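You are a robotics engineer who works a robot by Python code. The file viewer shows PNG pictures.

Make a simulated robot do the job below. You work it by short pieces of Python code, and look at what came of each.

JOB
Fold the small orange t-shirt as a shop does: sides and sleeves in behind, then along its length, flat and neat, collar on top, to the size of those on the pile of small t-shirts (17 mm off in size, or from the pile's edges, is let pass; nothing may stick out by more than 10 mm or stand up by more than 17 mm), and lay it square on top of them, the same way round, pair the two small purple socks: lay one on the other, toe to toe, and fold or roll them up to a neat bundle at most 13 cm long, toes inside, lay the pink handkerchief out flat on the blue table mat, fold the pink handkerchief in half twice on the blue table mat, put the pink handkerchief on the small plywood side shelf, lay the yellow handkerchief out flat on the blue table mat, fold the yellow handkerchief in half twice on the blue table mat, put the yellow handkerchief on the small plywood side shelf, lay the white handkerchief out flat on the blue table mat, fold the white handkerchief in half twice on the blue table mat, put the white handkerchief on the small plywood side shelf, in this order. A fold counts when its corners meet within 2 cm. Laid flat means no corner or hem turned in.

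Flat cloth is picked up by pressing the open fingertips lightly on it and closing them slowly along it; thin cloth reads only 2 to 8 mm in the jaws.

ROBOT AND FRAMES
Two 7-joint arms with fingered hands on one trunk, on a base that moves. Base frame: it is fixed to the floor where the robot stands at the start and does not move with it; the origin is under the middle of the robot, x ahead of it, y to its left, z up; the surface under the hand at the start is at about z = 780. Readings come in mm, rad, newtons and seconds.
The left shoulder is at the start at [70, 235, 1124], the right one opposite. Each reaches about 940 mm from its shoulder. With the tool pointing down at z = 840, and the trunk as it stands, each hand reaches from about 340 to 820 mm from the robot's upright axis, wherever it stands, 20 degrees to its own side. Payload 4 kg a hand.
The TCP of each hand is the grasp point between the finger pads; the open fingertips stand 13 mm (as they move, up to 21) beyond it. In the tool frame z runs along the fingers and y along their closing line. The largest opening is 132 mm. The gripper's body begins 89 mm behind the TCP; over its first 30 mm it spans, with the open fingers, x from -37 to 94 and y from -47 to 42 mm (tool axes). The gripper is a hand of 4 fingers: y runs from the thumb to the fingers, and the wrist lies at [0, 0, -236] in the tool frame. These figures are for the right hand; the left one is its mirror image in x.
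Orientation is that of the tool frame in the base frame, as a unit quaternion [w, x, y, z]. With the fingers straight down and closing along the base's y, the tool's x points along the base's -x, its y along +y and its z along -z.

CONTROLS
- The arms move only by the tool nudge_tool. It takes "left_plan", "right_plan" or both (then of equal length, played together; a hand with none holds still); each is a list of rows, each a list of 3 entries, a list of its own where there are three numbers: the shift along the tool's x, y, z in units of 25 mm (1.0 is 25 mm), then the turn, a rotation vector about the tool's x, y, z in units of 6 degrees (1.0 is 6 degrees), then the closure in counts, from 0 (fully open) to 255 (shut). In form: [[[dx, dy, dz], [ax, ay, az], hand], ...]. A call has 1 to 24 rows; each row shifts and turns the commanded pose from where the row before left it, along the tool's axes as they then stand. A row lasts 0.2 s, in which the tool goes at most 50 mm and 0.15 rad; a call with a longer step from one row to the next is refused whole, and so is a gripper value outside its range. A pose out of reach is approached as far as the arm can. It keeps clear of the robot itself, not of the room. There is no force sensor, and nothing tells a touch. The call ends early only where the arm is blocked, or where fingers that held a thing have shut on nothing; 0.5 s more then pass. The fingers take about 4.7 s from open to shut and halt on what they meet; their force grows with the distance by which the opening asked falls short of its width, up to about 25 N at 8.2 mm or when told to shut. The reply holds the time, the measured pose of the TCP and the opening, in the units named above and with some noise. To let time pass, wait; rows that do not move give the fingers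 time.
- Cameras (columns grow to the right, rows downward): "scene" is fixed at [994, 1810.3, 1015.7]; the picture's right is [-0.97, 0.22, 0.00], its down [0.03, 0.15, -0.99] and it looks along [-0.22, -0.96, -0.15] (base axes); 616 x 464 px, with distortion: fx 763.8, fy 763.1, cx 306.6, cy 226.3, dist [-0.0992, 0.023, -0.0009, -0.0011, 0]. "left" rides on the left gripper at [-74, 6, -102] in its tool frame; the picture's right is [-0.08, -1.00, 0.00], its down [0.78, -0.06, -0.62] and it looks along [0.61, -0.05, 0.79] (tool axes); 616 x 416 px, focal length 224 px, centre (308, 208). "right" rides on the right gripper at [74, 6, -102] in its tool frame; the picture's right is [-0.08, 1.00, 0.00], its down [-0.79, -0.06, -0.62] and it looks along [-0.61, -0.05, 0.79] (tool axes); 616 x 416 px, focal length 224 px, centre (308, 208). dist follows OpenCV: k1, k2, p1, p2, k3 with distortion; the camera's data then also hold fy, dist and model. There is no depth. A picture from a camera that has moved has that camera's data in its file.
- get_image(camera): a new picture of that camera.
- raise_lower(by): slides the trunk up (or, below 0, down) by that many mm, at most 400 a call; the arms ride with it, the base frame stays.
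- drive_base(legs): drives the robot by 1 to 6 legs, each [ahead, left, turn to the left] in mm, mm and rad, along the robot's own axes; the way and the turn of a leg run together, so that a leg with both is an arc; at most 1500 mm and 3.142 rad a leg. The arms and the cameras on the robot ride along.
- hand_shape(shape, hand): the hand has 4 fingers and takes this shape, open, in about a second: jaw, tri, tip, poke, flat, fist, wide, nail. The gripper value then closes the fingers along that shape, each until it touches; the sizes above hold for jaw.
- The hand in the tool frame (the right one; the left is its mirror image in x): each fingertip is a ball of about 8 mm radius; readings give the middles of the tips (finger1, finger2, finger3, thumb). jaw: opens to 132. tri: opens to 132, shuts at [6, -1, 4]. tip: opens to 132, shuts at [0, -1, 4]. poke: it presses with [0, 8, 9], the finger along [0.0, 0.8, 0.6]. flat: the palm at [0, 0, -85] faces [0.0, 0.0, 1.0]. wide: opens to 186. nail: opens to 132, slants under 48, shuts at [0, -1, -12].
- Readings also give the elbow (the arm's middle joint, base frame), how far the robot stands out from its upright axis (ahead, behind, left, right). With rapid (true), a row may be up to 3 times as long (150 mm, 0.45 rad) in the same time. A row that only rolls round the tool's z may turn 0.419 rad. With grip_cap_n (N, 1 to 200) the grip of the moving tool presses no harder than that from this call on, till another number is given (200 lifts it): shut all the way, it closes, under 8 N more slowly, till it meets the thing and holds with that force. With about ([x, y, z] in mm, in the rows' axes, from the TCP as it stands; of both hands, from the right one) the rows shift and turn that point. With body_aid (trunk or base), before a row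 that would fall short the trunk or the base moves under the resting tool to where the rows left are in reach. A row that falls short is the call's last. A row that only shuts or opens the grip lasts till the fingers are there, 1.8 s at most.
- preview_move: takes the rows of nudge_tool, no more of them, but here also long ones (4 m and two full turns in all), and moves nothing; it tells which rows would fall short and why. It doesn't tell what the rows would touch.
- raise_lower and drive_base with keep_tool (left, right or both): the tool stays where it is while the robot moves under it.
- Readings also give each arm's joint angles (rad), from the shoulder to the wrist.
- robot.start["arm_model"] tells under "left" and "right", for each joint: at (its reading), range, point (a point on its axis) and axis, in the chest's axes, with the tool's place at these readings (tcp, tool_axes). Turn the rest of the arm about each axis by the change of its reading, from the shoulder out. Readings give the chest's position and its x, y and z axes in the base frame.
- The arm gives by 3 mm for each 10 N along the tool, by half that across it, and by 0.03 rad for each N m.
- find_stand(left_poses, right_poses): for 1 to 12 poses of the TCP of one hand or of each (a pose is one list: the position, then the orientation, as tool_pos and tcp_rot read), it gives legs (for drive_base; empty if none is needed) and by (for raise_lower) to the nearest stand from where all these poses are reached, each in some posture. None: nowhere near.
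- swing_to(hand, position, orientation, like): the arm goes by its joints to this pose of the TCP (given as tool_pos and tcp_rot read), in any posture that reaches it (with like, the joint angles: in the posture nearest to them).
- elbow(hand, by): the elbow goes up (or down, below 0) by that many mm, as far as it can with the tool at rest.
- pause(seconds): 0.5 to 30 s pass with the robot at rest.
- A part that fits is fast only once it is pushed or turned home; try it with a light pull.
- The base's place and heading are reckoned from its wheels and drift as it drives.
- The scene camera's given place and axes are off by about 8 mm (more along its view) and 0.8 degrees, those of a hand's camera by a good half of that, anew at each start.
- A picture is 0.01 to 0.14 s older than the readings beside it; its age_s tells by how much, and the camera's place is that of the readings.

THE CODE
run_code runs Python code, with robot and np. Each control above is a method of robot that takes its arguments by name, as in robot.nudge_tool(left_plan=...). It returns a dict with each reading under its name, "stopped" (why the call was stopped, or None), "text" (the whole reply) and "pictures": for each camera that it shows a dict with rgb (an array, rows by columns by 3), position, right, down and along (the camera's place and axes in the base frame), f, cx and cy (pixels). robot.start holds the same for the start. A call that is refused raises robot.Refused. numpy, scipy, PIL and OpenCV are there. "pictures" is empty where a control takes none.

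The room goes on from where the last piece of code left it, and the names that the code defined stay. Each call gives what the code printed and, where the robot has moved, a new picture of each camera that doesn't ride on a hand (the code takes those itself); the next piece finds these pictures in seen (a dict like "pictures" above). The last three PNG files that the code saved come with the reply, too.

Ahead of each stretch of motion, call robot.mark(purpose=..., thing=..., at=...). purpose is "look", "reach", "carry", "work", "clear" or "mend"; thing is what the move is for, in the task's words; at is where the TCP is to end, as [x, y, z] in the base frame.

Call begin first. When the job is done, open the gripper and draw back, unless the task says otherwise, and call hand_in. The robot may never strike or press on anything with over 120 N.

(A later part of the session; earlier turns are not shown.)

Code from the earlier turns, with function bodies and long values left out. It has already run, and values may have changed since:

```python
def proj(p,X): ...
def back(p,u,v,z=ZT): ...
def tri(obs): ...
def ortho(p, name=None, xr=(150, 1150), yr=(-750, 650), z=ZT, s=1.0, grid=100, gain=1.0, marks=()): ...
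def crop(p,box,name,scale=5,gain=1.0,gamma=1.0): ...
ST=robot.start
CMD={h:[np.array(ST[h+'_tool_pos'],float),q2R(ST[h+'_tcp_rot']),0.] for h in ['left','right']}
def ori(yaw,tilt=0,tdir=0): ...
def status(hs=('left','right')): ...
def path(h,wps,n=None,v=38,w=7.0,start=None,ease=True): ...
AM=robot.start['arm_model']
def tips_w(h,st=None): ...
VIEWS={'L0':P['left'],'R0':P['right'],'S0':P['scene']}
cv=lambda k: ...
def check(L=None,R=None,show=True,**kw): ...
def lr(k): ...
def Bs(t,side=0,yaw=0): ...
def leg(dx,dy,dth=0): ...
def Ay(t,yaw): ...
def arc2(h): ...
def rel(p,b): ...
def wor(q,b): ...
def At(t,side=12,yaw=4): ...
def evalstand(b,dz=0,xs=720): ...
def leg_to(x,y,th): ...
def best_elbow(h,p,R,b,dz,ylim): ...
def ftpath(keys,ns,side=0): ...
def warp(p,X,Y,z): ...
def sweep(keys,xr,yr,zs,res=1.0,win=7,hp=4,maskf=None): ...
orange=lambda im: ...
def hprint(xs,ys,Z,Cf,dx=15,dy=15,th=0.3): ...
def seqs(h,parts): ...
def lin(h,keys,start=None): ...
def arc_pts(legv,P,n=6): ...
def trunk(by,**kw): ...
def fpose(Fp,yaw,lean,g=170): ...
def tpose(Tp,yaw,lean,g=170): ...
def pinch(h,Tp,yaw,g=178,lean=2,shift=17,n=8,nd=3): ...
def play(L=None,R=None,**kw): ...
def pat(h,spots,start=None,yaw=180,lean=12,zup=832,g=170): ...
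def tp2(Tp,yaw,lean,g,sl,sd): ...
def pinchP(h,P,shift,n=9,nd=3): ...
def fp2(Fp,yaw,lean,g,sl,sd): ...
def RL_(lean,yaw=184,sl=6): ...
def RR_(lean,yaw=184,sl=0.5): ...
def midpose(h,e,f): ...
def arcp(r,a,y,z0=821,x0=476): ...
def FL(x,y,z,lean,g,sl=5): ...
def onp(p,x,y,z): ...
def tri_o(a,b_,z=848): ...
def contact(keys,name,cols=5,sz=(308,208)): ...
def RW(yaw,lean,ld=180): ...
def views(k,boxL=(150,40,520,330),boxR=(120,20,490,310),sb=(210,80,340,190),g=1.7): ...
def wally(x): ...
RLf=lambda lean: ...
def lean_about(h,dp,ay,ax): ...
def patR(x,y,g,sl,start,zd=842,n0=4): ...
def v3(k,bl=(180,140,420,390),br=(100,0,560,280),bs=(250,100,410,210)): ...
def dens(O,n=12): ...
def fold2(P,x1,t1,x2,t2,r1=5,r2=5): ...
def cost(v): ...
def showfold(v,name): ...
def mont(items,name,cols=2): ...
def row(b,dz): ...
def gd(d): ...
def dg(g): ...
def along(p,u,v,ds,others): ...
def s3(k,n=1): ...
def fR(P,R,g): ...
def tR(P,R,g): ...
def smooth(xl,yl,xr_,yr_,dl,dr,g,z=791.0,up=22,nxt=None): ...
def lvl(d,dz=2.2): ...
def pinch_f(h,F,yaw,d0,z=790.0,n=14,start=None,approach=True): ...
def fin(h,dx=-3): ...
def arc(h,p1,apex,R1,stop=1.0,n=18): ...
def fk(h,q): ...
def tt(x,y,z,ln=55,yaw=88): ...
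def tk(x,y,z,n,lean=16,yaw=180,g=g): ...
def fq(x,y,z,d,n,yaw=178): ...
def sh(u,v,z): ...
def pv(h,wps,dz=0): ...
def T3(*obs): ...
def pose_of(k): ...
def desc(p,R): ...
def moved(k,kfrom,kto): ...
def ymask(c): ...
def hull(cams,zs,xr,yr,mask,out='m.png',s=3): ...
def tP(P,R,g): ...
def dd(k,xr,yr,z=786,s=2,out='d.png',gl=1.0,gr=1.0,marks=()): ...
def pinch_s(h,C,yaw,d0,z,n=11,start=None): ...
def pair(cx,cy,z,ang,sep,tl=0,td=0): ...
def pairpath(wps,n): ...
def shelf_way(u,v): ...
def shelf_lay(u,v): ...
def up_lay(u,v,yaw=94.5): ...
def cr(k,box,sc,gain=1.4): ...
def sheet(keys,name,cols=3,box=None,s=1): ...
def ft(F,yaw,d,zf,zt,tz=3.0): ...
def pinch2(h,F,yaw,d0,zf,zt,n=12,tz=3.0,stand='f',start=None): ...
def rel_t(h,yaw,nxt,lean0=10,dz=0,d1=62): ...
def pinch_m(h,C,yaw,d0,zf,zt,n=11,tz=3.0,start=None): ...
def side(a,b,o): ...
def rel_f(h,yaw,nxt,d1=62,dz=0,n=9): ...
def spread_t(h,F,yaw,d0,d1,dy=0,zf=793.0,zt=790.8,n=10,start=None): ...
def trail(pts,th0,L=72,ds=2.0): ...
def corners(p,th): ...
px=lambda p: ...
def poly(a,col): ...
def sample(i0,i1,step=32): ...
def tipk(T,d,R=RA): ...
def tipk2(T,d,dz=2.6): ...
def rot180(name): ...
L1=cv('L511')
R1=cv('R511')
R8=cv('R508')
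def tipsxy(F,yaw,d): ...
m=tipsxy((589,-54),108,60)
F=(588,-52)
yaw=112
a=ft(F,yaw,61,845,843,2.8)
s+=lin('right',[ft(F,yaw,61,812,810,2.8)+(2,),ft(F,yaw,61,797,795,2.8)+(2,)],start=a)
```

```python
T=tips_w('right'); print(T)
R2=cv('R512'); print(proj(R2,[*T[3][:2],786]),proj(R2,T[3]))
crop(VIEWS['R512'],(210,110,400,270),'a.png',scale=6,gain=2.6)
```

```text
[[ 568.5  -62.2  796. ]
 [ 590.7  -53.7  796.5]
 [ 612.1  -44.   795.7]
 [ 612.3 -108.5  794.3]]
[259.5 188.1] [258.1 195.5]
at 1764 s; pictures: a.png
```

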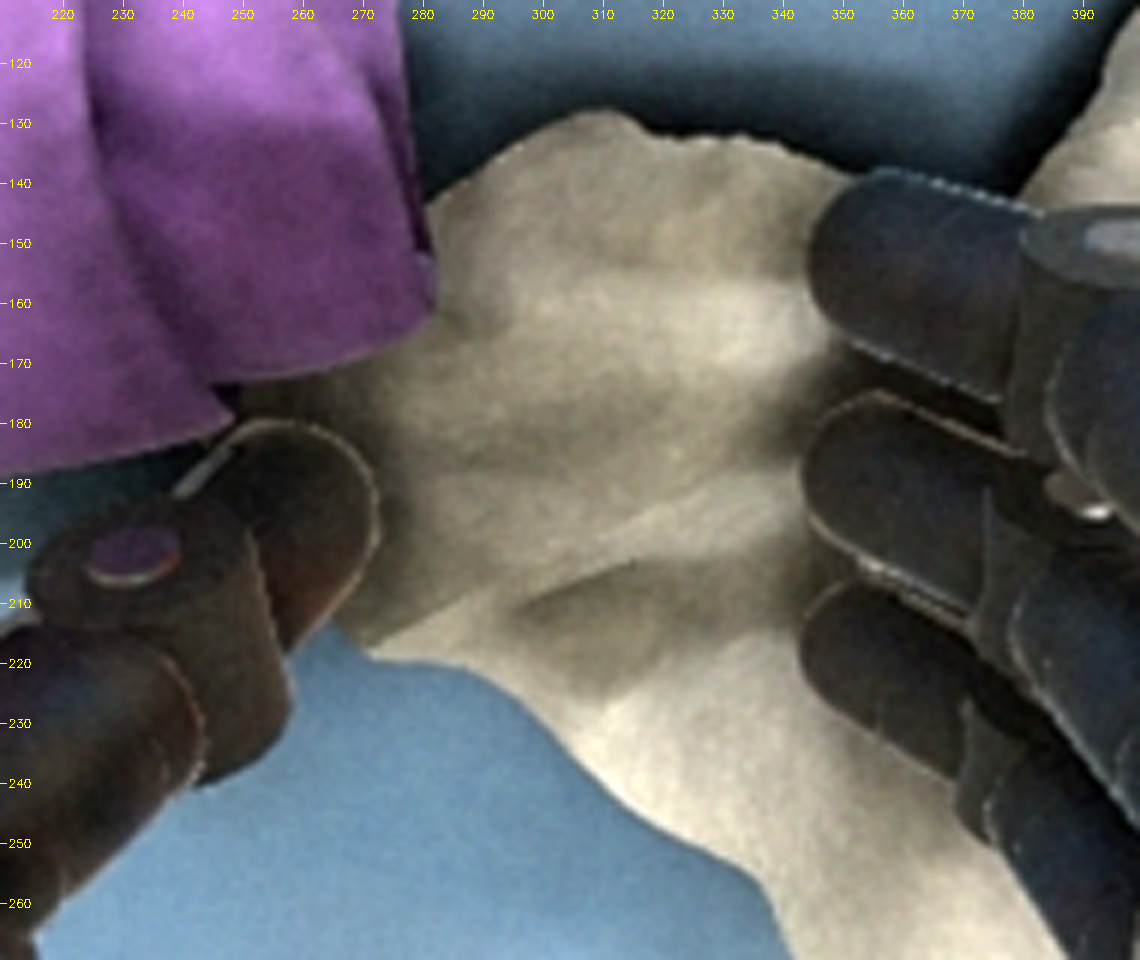

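```python
robot.mark(purpose='work',thing='white handkerchief',at=[575,-40,860])
K=lambda d: ft(F,yaw,d,791.5,789.8,2.8)
keys=[K(61)+(2,),K(61)+(1,)]+[K(61+(18-61)*i/12)+(1,) for i in range(1,13)]
keys.append(keys[-1][:3]+(3,))
play(R=lin('right',keys),quiet=True); print(ST['right_width'])
P0,R0,_=CMD['right']
play(R=path('right',[(P0+[0,4,25],R0,255),((575,-40,865),ori(112),255)],n=6))
s3('513',1); lr('513')
```

```text
5.6
right pos [576.6 -40.2 863.7] err [ 1.6 -0.2 -1.3] rot err deg [ 0.1 -0.4 -0.1] w 2.1 g 255 
   q [1.761, 0.307, -1.958, 1.508, -1.244, 0.182, 0.852] elbow [409.9, -271.9, 1264.0] 
   tips [[22.9, 3.1, 2.9], [-0.5, 12.0, 5.6], [-23.0, 3.5, 3.1], [0.0, -4.1, 0.8]]
t 1770.9 base [-7.8, 25.6, 0.033] chest [11.1, 27.6, 1212.2] stopped None
at 1771 s; pictures: scene, lr.png
```

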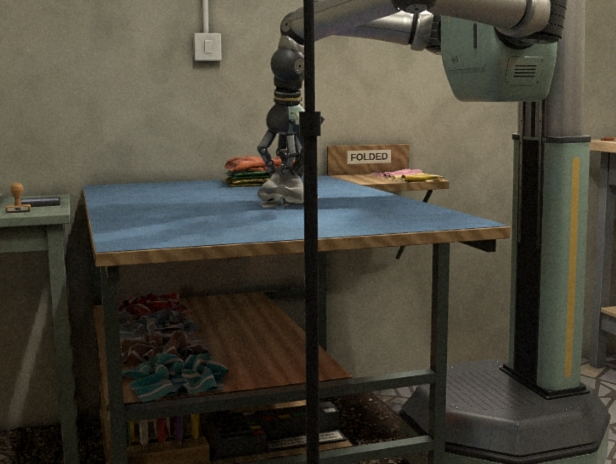

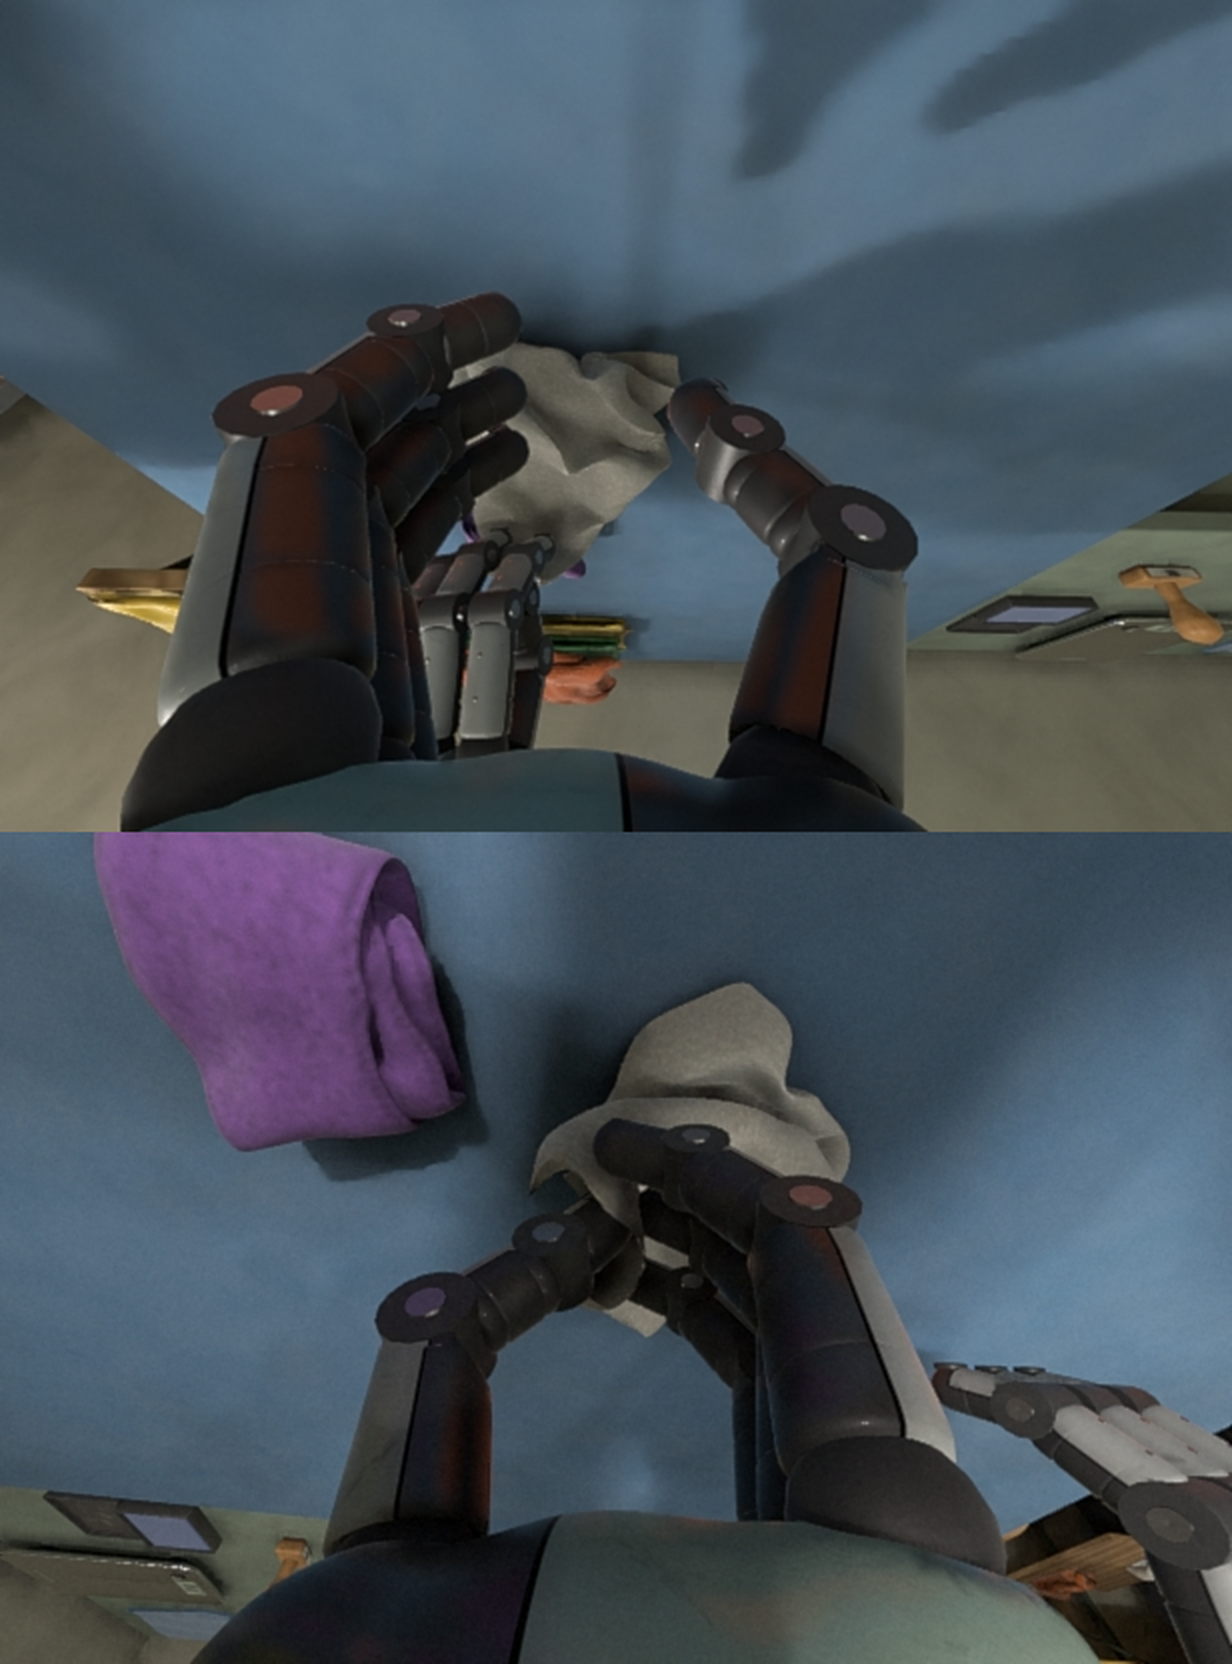

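```python
robot.mark(purpose='work',thing='white handkerchief',at=[535,-32,945])
play(R=path('right',[((535,-32,945),ori(125),255)],n=6),quiet=True); print(ST['right_width'])
s3('514',1); lr('514')
crop(VIEWS['S514'],(235,110,350,225),'s.png',scale=8,gain=1.4)
```

```text
0.0
at 1773 s; pictures: scene, lr.png, s.png
```

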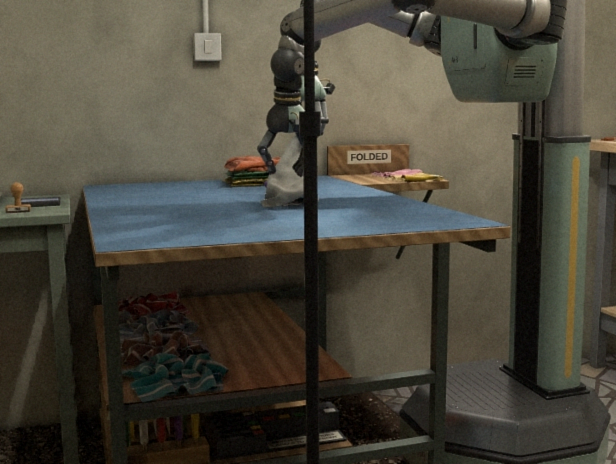

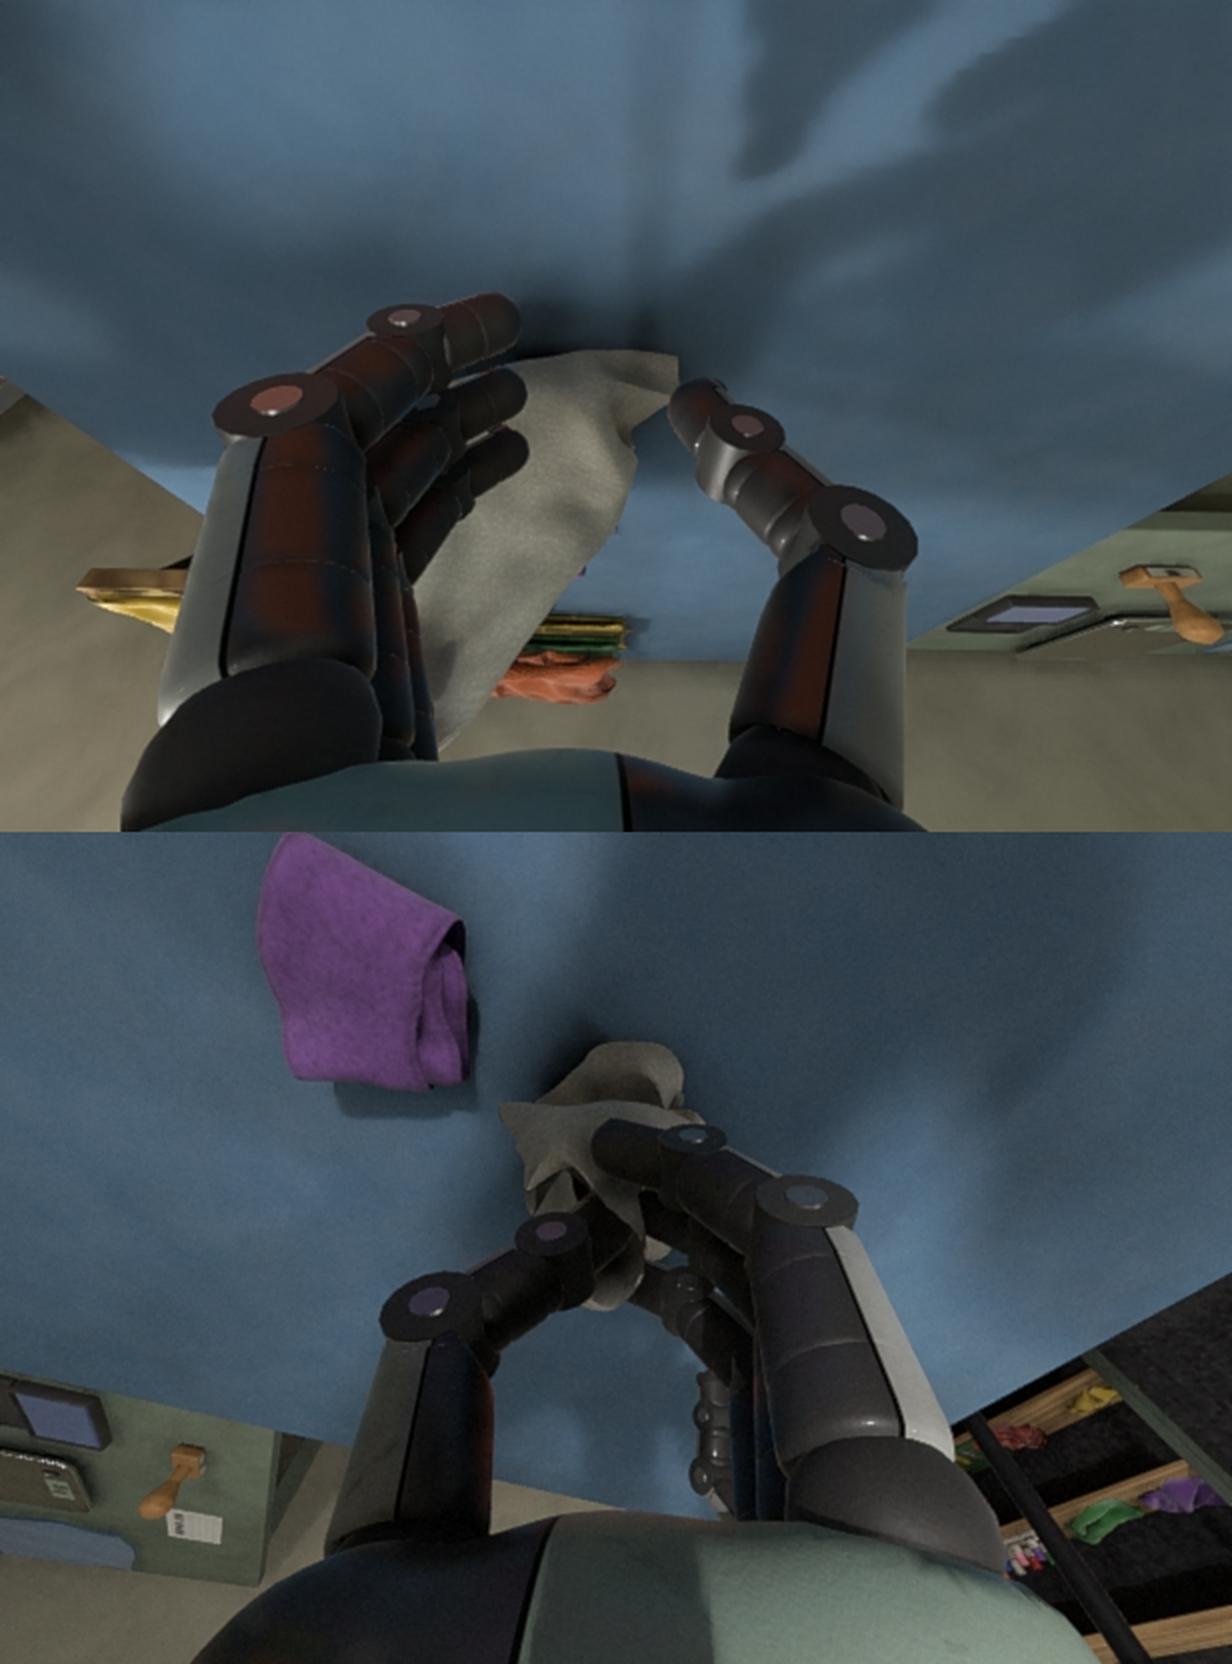

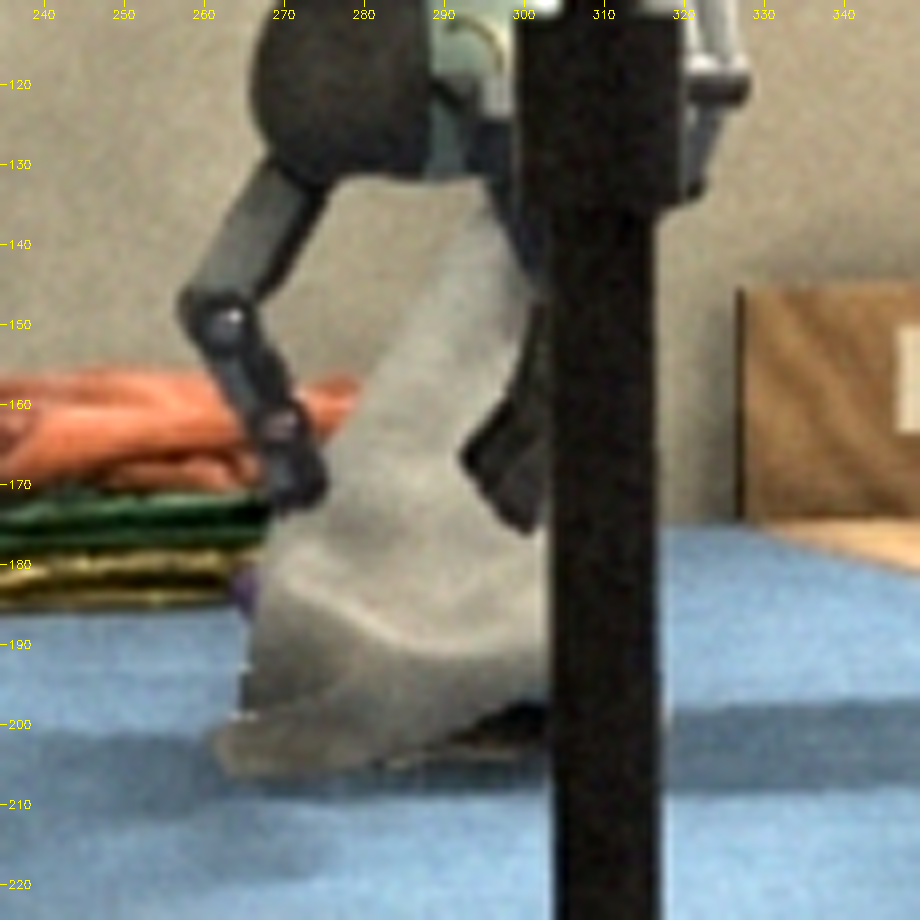

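```python
s3('514',3)
crop(VIEWS['L514'],(225,160,355,290),'a.png',scale=9,gain=2.0)
crop(VIEWS['R514'],(235,90,375,250),'b.png',scale=7,gain=2.0)
status(['right'])
```

```text
right pos [536.2 -32.3 944.5] err [ 1.2 -0.3 -0.5] rot err deg [ 0.5 -0.6  0. ] w 0.0 g 255 
   q [1.984, 0.339, -1.977, 1.731, -1.237, 0.321, 0.796] elbow [388.0, -283.0, 1333.9] 
   tips [[23.1, 1.9, 2.3], [-0.5, 12.0, 5.6], [-22.9, 3.7, 2.9], [0.0, -4.1, 0.8]]
t 1772.7 base [-7.8, 25.6, 0.033] chest [10.9, 27.8, 1210.5] stopped None
at 1773 s; pictures: a.png, b.png
```

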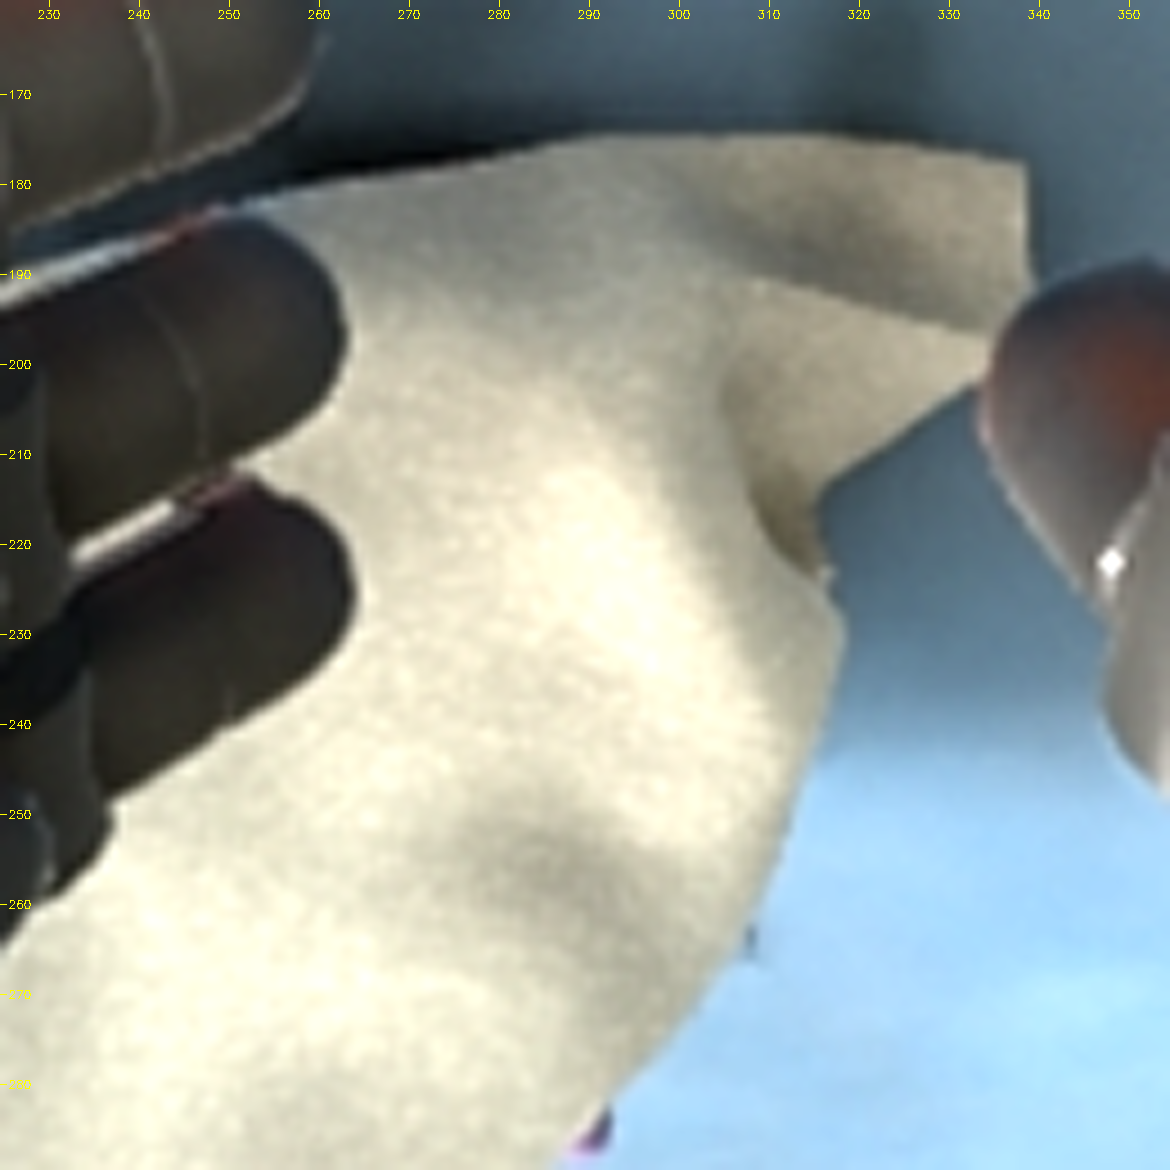

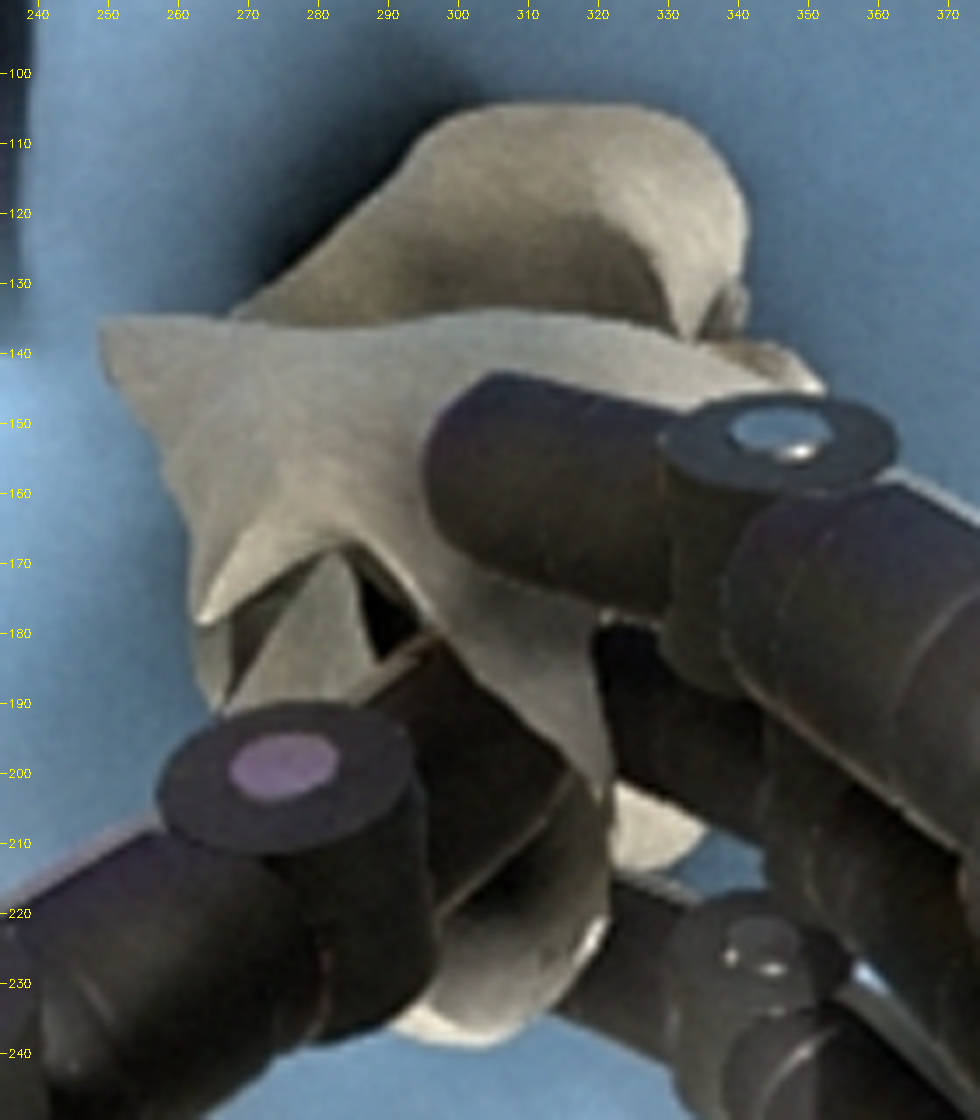

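```python
robot.mark(purpose='reach',thing='white handkerchief',at=[632,22,825])
sr=path('right',[((488,-55,874),ori(125),255)],n=10)
pre=tpose((652,44,818),228,12,gd(62))
sl=path('left',[((632,70,870),ori(205),gd(62)),pre],n=10)
play(L=sl,R=sr,quiet=True); print(ST['right_width'])
s3('515',2); lr('515')
```

```text
0.0
at 1776 s; pictures: scene, lr.png
```

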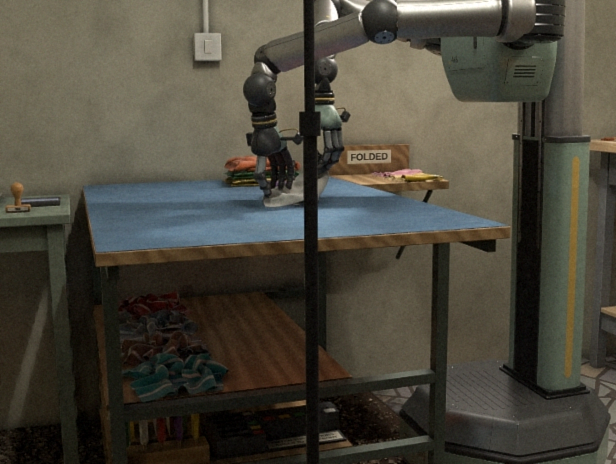

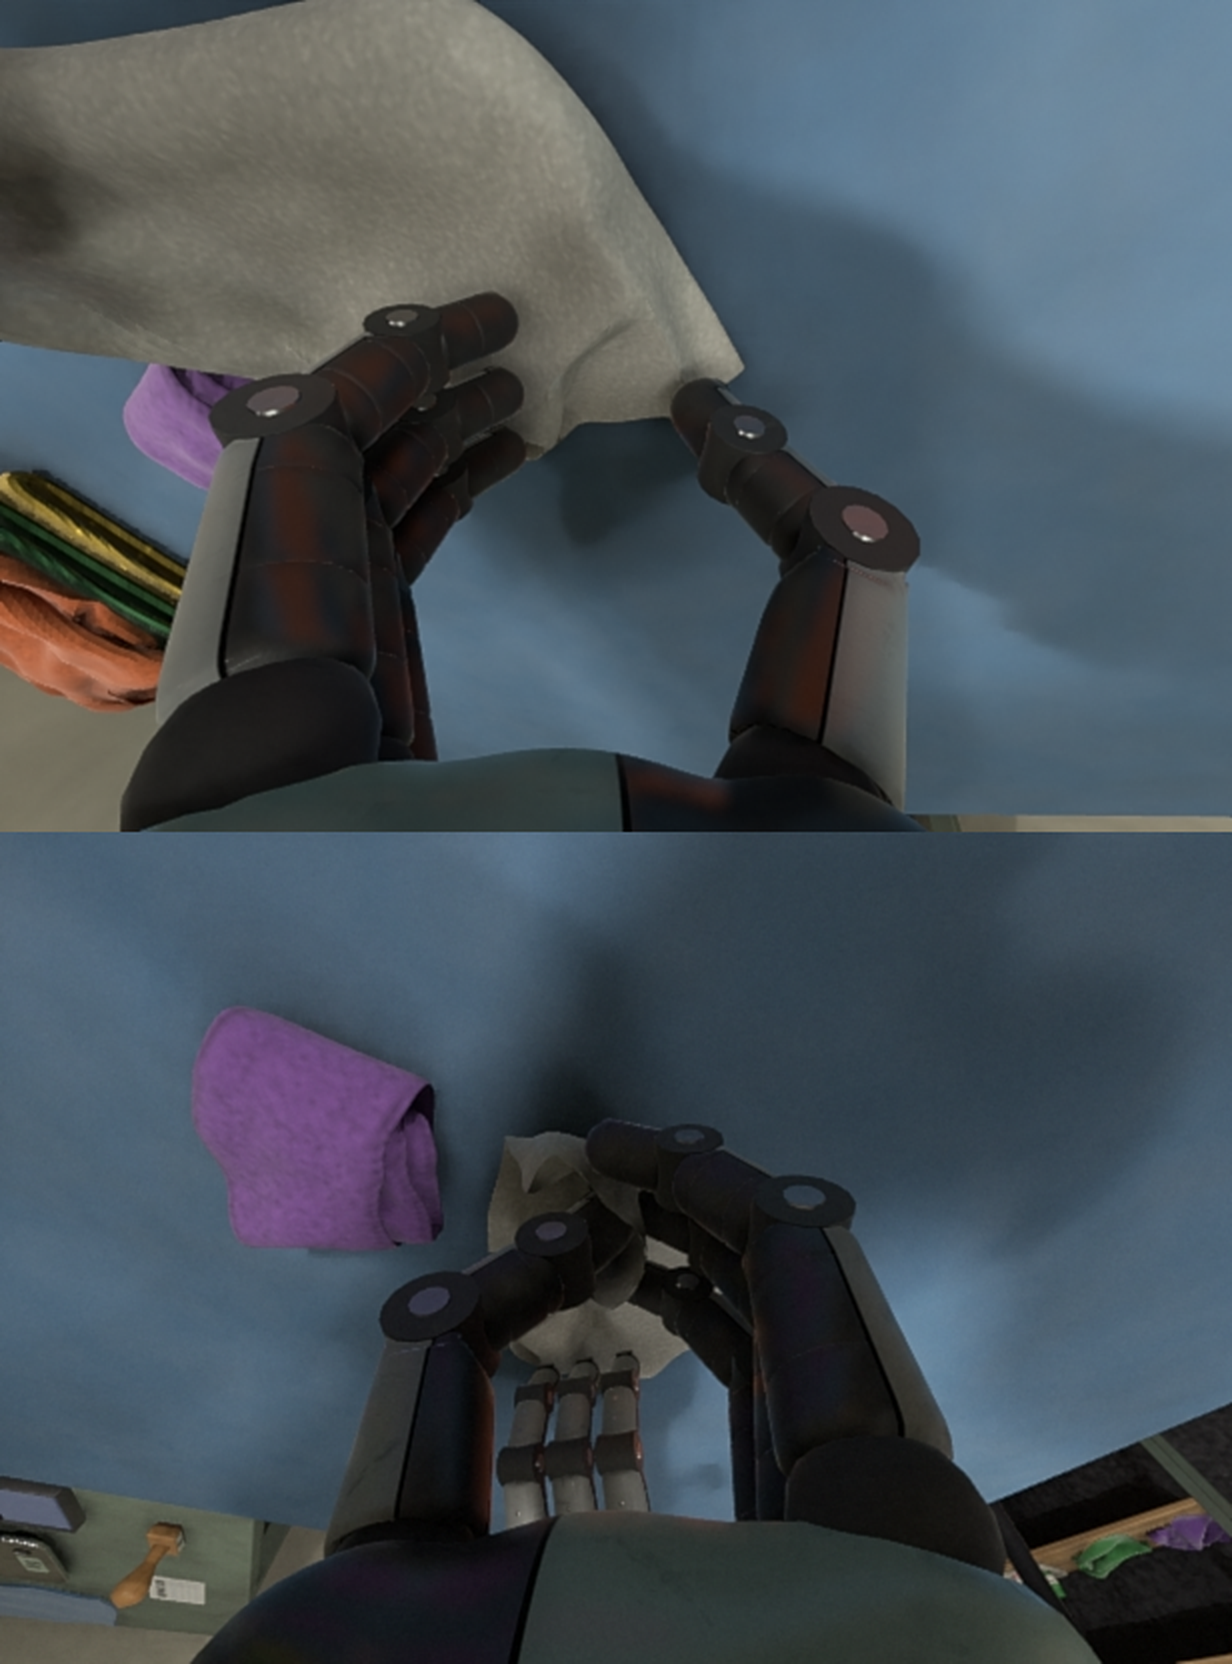

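```python
T=tips_w('left'); print(T)
ortho(cv('L515'),'a.png',z=788,xr=(540,720),yr=(-70,110),s=5,grid=20,gain=1.8,marks=[t[:2] for t in T])
print(back(cv('L515'),372,186,786))
```

```text
[[593.6  14.6 830.1]
 [611.1  -0.4 829. ]
 [628.  -16.7 829.1]
 [650.3  43.8 818.5]]
[661.2  51.9 786. ]
at 1776 s; pictures: a.png
```

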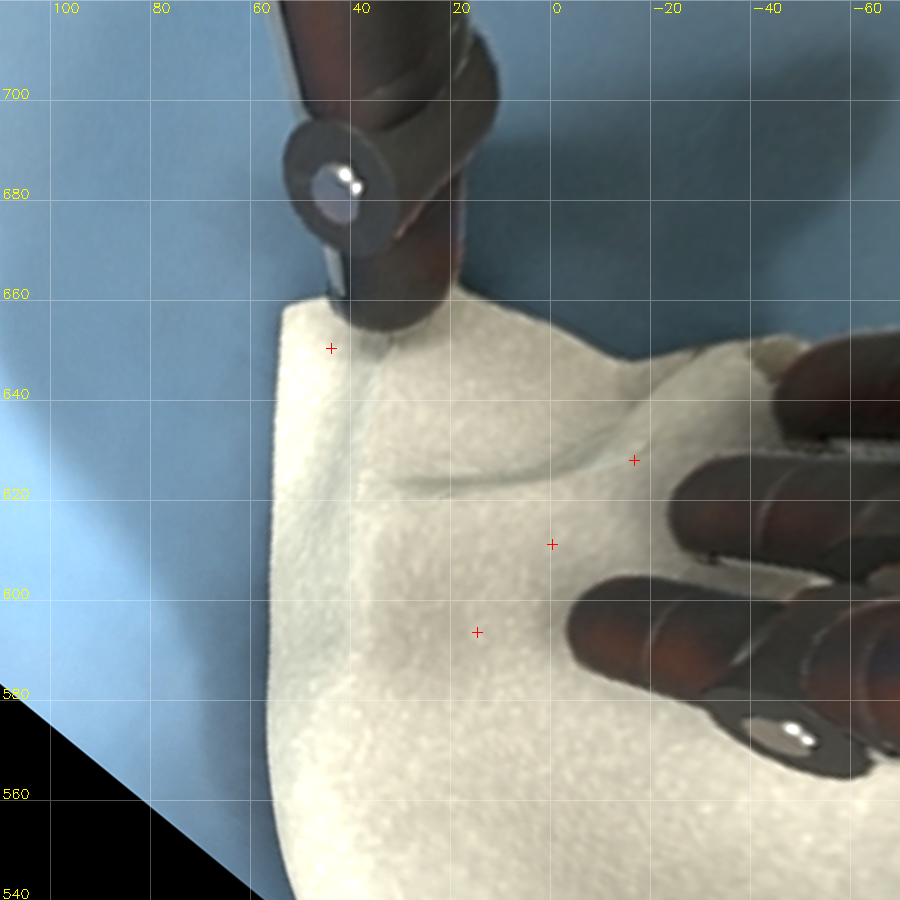

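```python
robot.mark(purpose='work',thing='white handkerchief',at=[655,59,796])
g=gd(62); yl=228; e=np.array([np.cos(np.radians(yl)),np.sin(np.radians(yl))])
T1=np.array([677,83.]); Fl=T1+62*e
keys=[tpose((653,45,797),yl,14,g)+(2,),tpose((653,45,790.3),yl,14,g)+(2,),tpose((*T1,790.3),yl,14,g)+(7,),ft(Fl,yl,62,797,790.3,3)+(3,)]
sl=lin('left',keys)
P0,R0,_=CMD['right']
sr=lin('right',[(P0+[4,6,-3],R0,255,4),(P0+[28,42,-6],R0,255,7),(P0+[32,46,-10],R0,255,3)])
play(L=sl,R=sr,quiet=True,grip_cap_n=12); print(ST['right_width'])
s3('516',2); lr('516'); T=tips_w('left'); print(T)
```

```text
left hand would fall short: row 11 (row 11: joint 3 at its end (1 is at the shoulder); short by 6.0 mm and 0.0 rad; another posture of the arm reaches the last pose; with body_aid the robot looks for a place from which the rows are in reach)
Traceback (most recent call last):
  File "code655", line 8, in <module>
    play(L=sl,R=sr,quiet=True,grip_cap_n=12); print(ST['right_width'])
    ~~~~^^^^^^^^^^^^^^^^^^^^^^^^^^^^^^^^^^^^
  File "code184", line 12, in play
    return _play0(L=O.get('left'),R=O.get('right'),**kw)
  File "code12", line 16, in play
    raise RuntimeError('not run: preview fails at chunk %d'%i)
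RuntimeError: not run: preview fails at chunk 0
at 1776 s; pictures: scene
```

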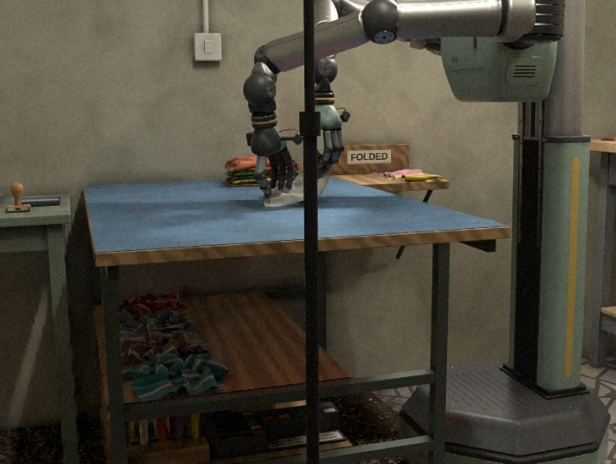

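```python
T1=np.array([668,90.]); Fl=T1+62*e
keys=[tpose((653,45,797),yl,12,g)+(2,),tpose((653,45,790.3),yl,12,g)+(2,),tpose((*T1,790.3),yl,10,g)+(7,),ft(Fl,yl,62,796,790.3,3)+(3,)]
sl=lin('left',keys)
sr=lin('right',[(P0+[4,6,-3],R0,255,4),(P0+[20,48,-6],R0,255,7),(P0+[24,52,-10],R0,255,3)])
print(check(L=sl,R=sr,show=False))
play(L=sl,R=sr,quiet=True,grip_cap_n=12); print(ST['right_width'])
s3('516',2); lr('516'); T=tips_w('left'); print(T)
```

```text
True
0.0
[[608.6  56.2 802.1]
 [626.2  41.2 801.2]
 [643.   24.9 801.5]
 [667.6  85.6 795.5]]
at 1780 s; pictures: scene, lr.png
```

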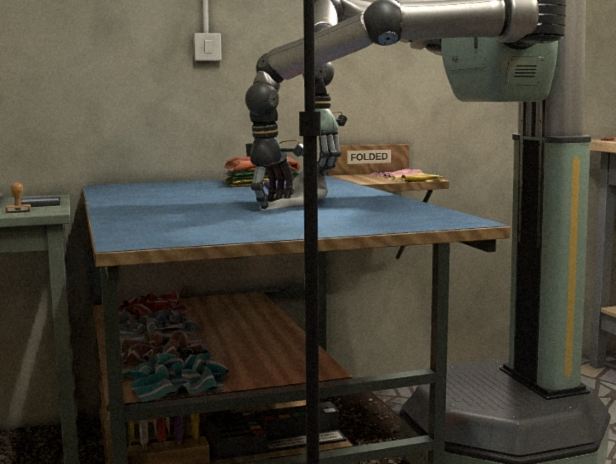

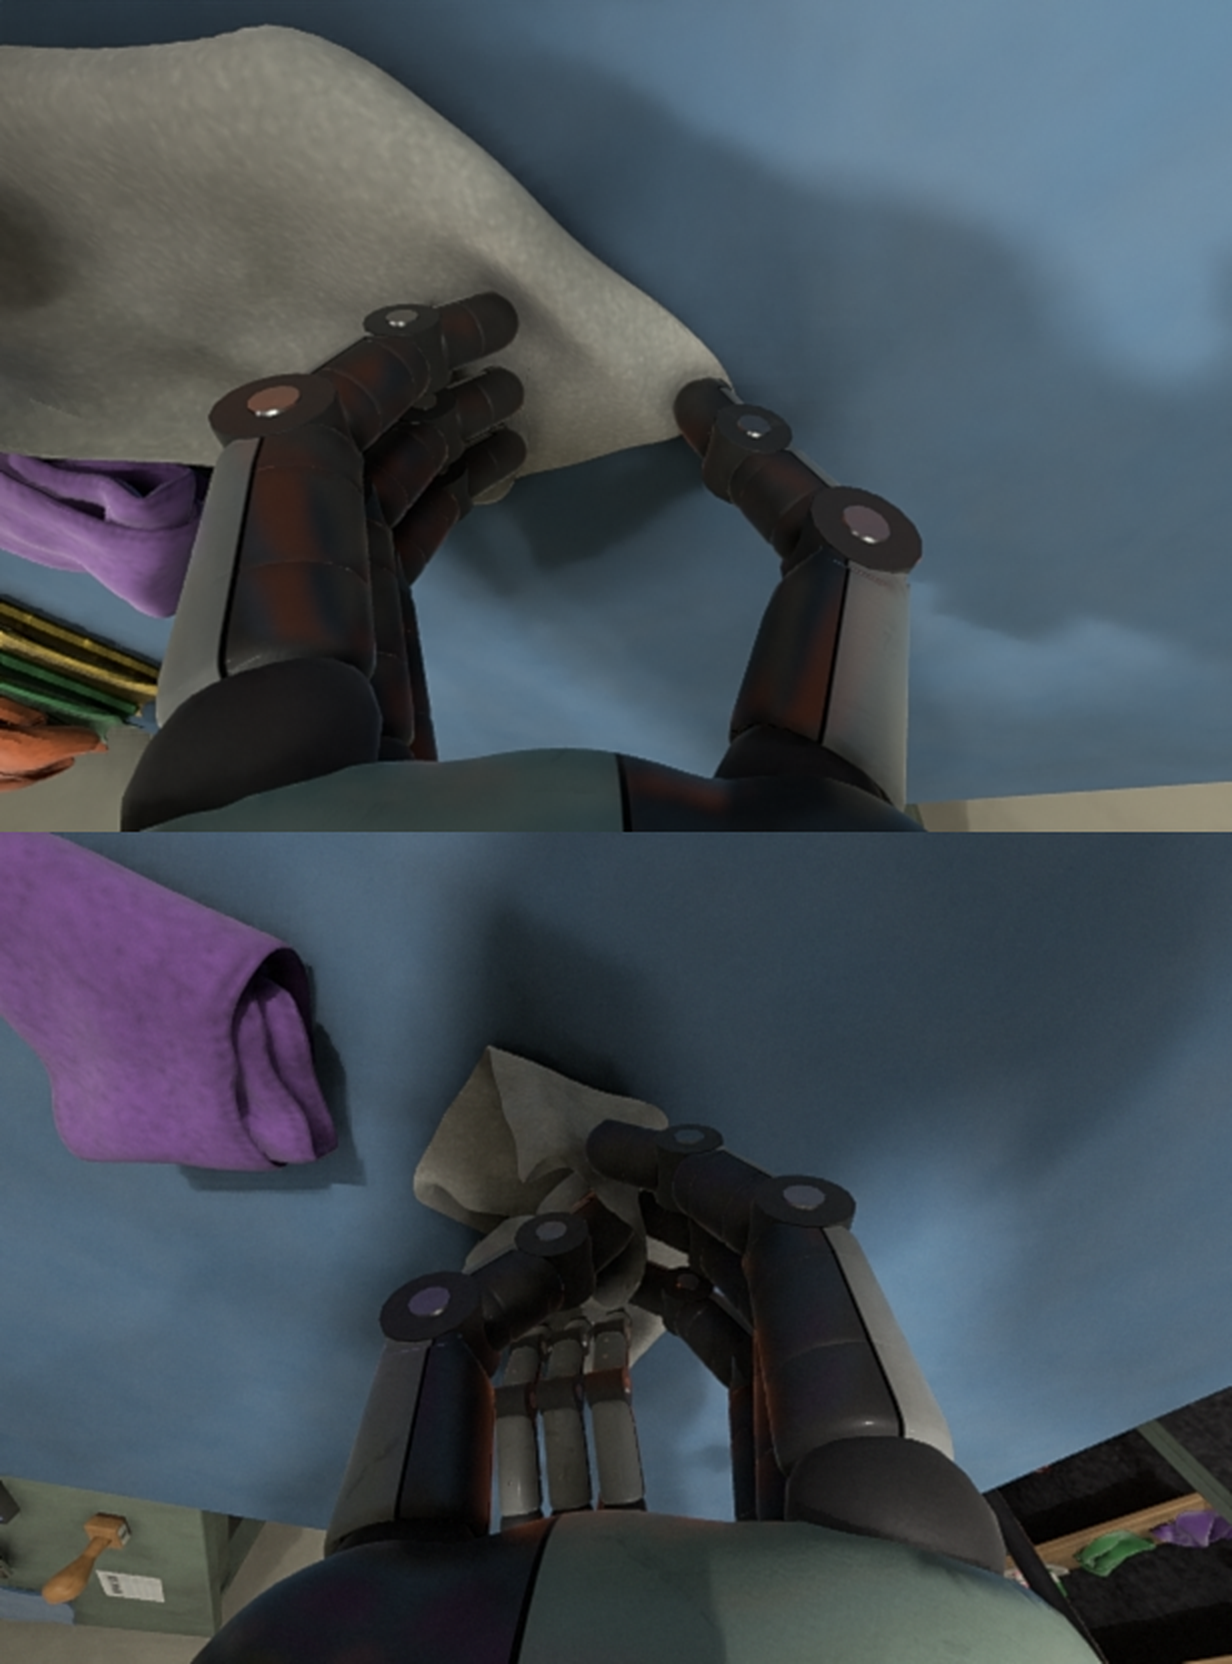

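```python
status(['left']); print(AM['left']['range'])
for k in ['510','511','515']:
    st=VIEWS['L'+k]['st']; print(k,st['left_tool_pos'],st['chest position'])
crop(VIEWS['L516'],(210,110,400,270),'a.png',scale=6,gain=2.0)
```

```text
left pos [646.   63.2 802.9] err [-1.  -3.5  5.7] rot err deg [ 0.3  0.2 -0.2] w 44.4 g 170.00000000000003 
   q [1.6, -0.12, -2.21, 0.71, -1.114, 0.606, 0.175] elbow [399.9, 210.0, 1202.0] 
   tips [[-23.0, 30.0, 4.7], [0.1, 29.2, 5.3], [23.5, 30.0, 5.0], [1.0, -31.7, 3.5]]
t 1779.6 base [-7.8, 25.6, 0.033] chest [8.8, 26.6, 1211.9] stopped None
[[-1.15192, 2.96706], [-0.40143, 2.56563], [-2.56563, 2.56563], [0.03491, 2.51327], [-1.46608, 1.46608], [-2.00713, 2.00713], [-3.00197, 3.00197]]
510 [599.8, 234.8, 900.3] [10.7, 28.8, 1211.7]
511 [621.8, 113.7, 880.8] [11.1, 27.3, 1212.0]
515 [631.0, 21.6, 828.1] [11.2, 26.8, 1211.5]
at 1780 s; pictures: a.png
```

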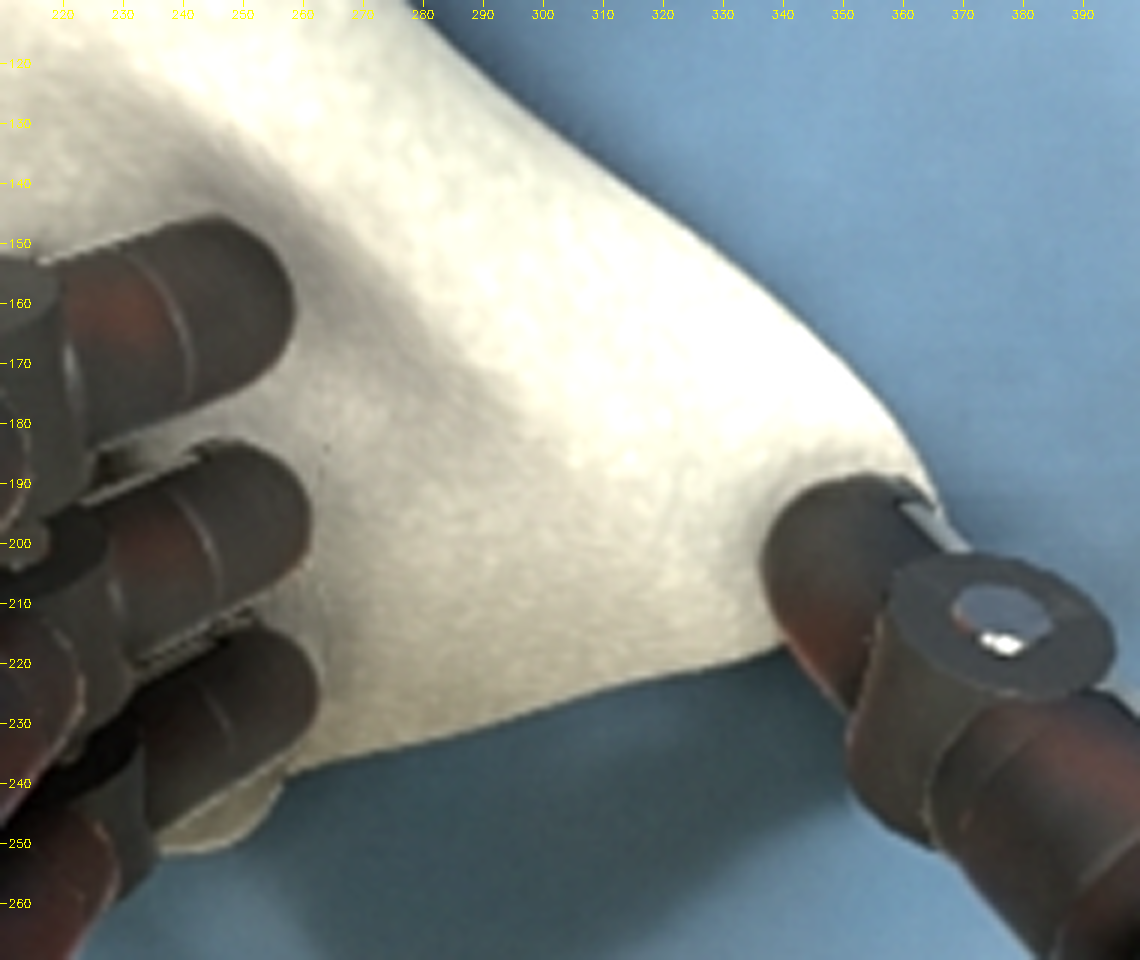

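```python
robot.mark(purpose='work',thing='white handkerchief',at=[632,48,798])
Fl=np.array([626.,42.])
K=lambda d: ft(Fl,yl,d,793.5,792.0,2.8)
keys=[K(62)+(3,),K(62)+(1,)]+[K(62+(18-62)*i/12)+(1,) for i in range(1,13)]
keys.append(keys[-1][:3]+(3,))
play(L=lin('left',keys),quiet=True); status(['left'])
s3('517',1); lr('517')
```

```text
left pos [632.2  50.  798.8] err [0.2 1.4 1.5] rot err deg [0.4 0.3 0. ] w 6.3 g 255.0 
   q [1.6, -0.096, -2.15, 0.791, -1.121, 0.546, 0.216] elbow [401.0, 217.0, 1204.1] 
   tips [[-23.0, 6.1, 3.4], [-0.7, 10.3, 5.3], [22.8, 5.8, 3.8], [0.2, -8.5, 0.8]]
t 1783.8 base [-7.7, 25.6, 0.033] chest [10.9, 27.1, 1211.7] stopped None
at 1784 s; pictures: scene, lr.png
```

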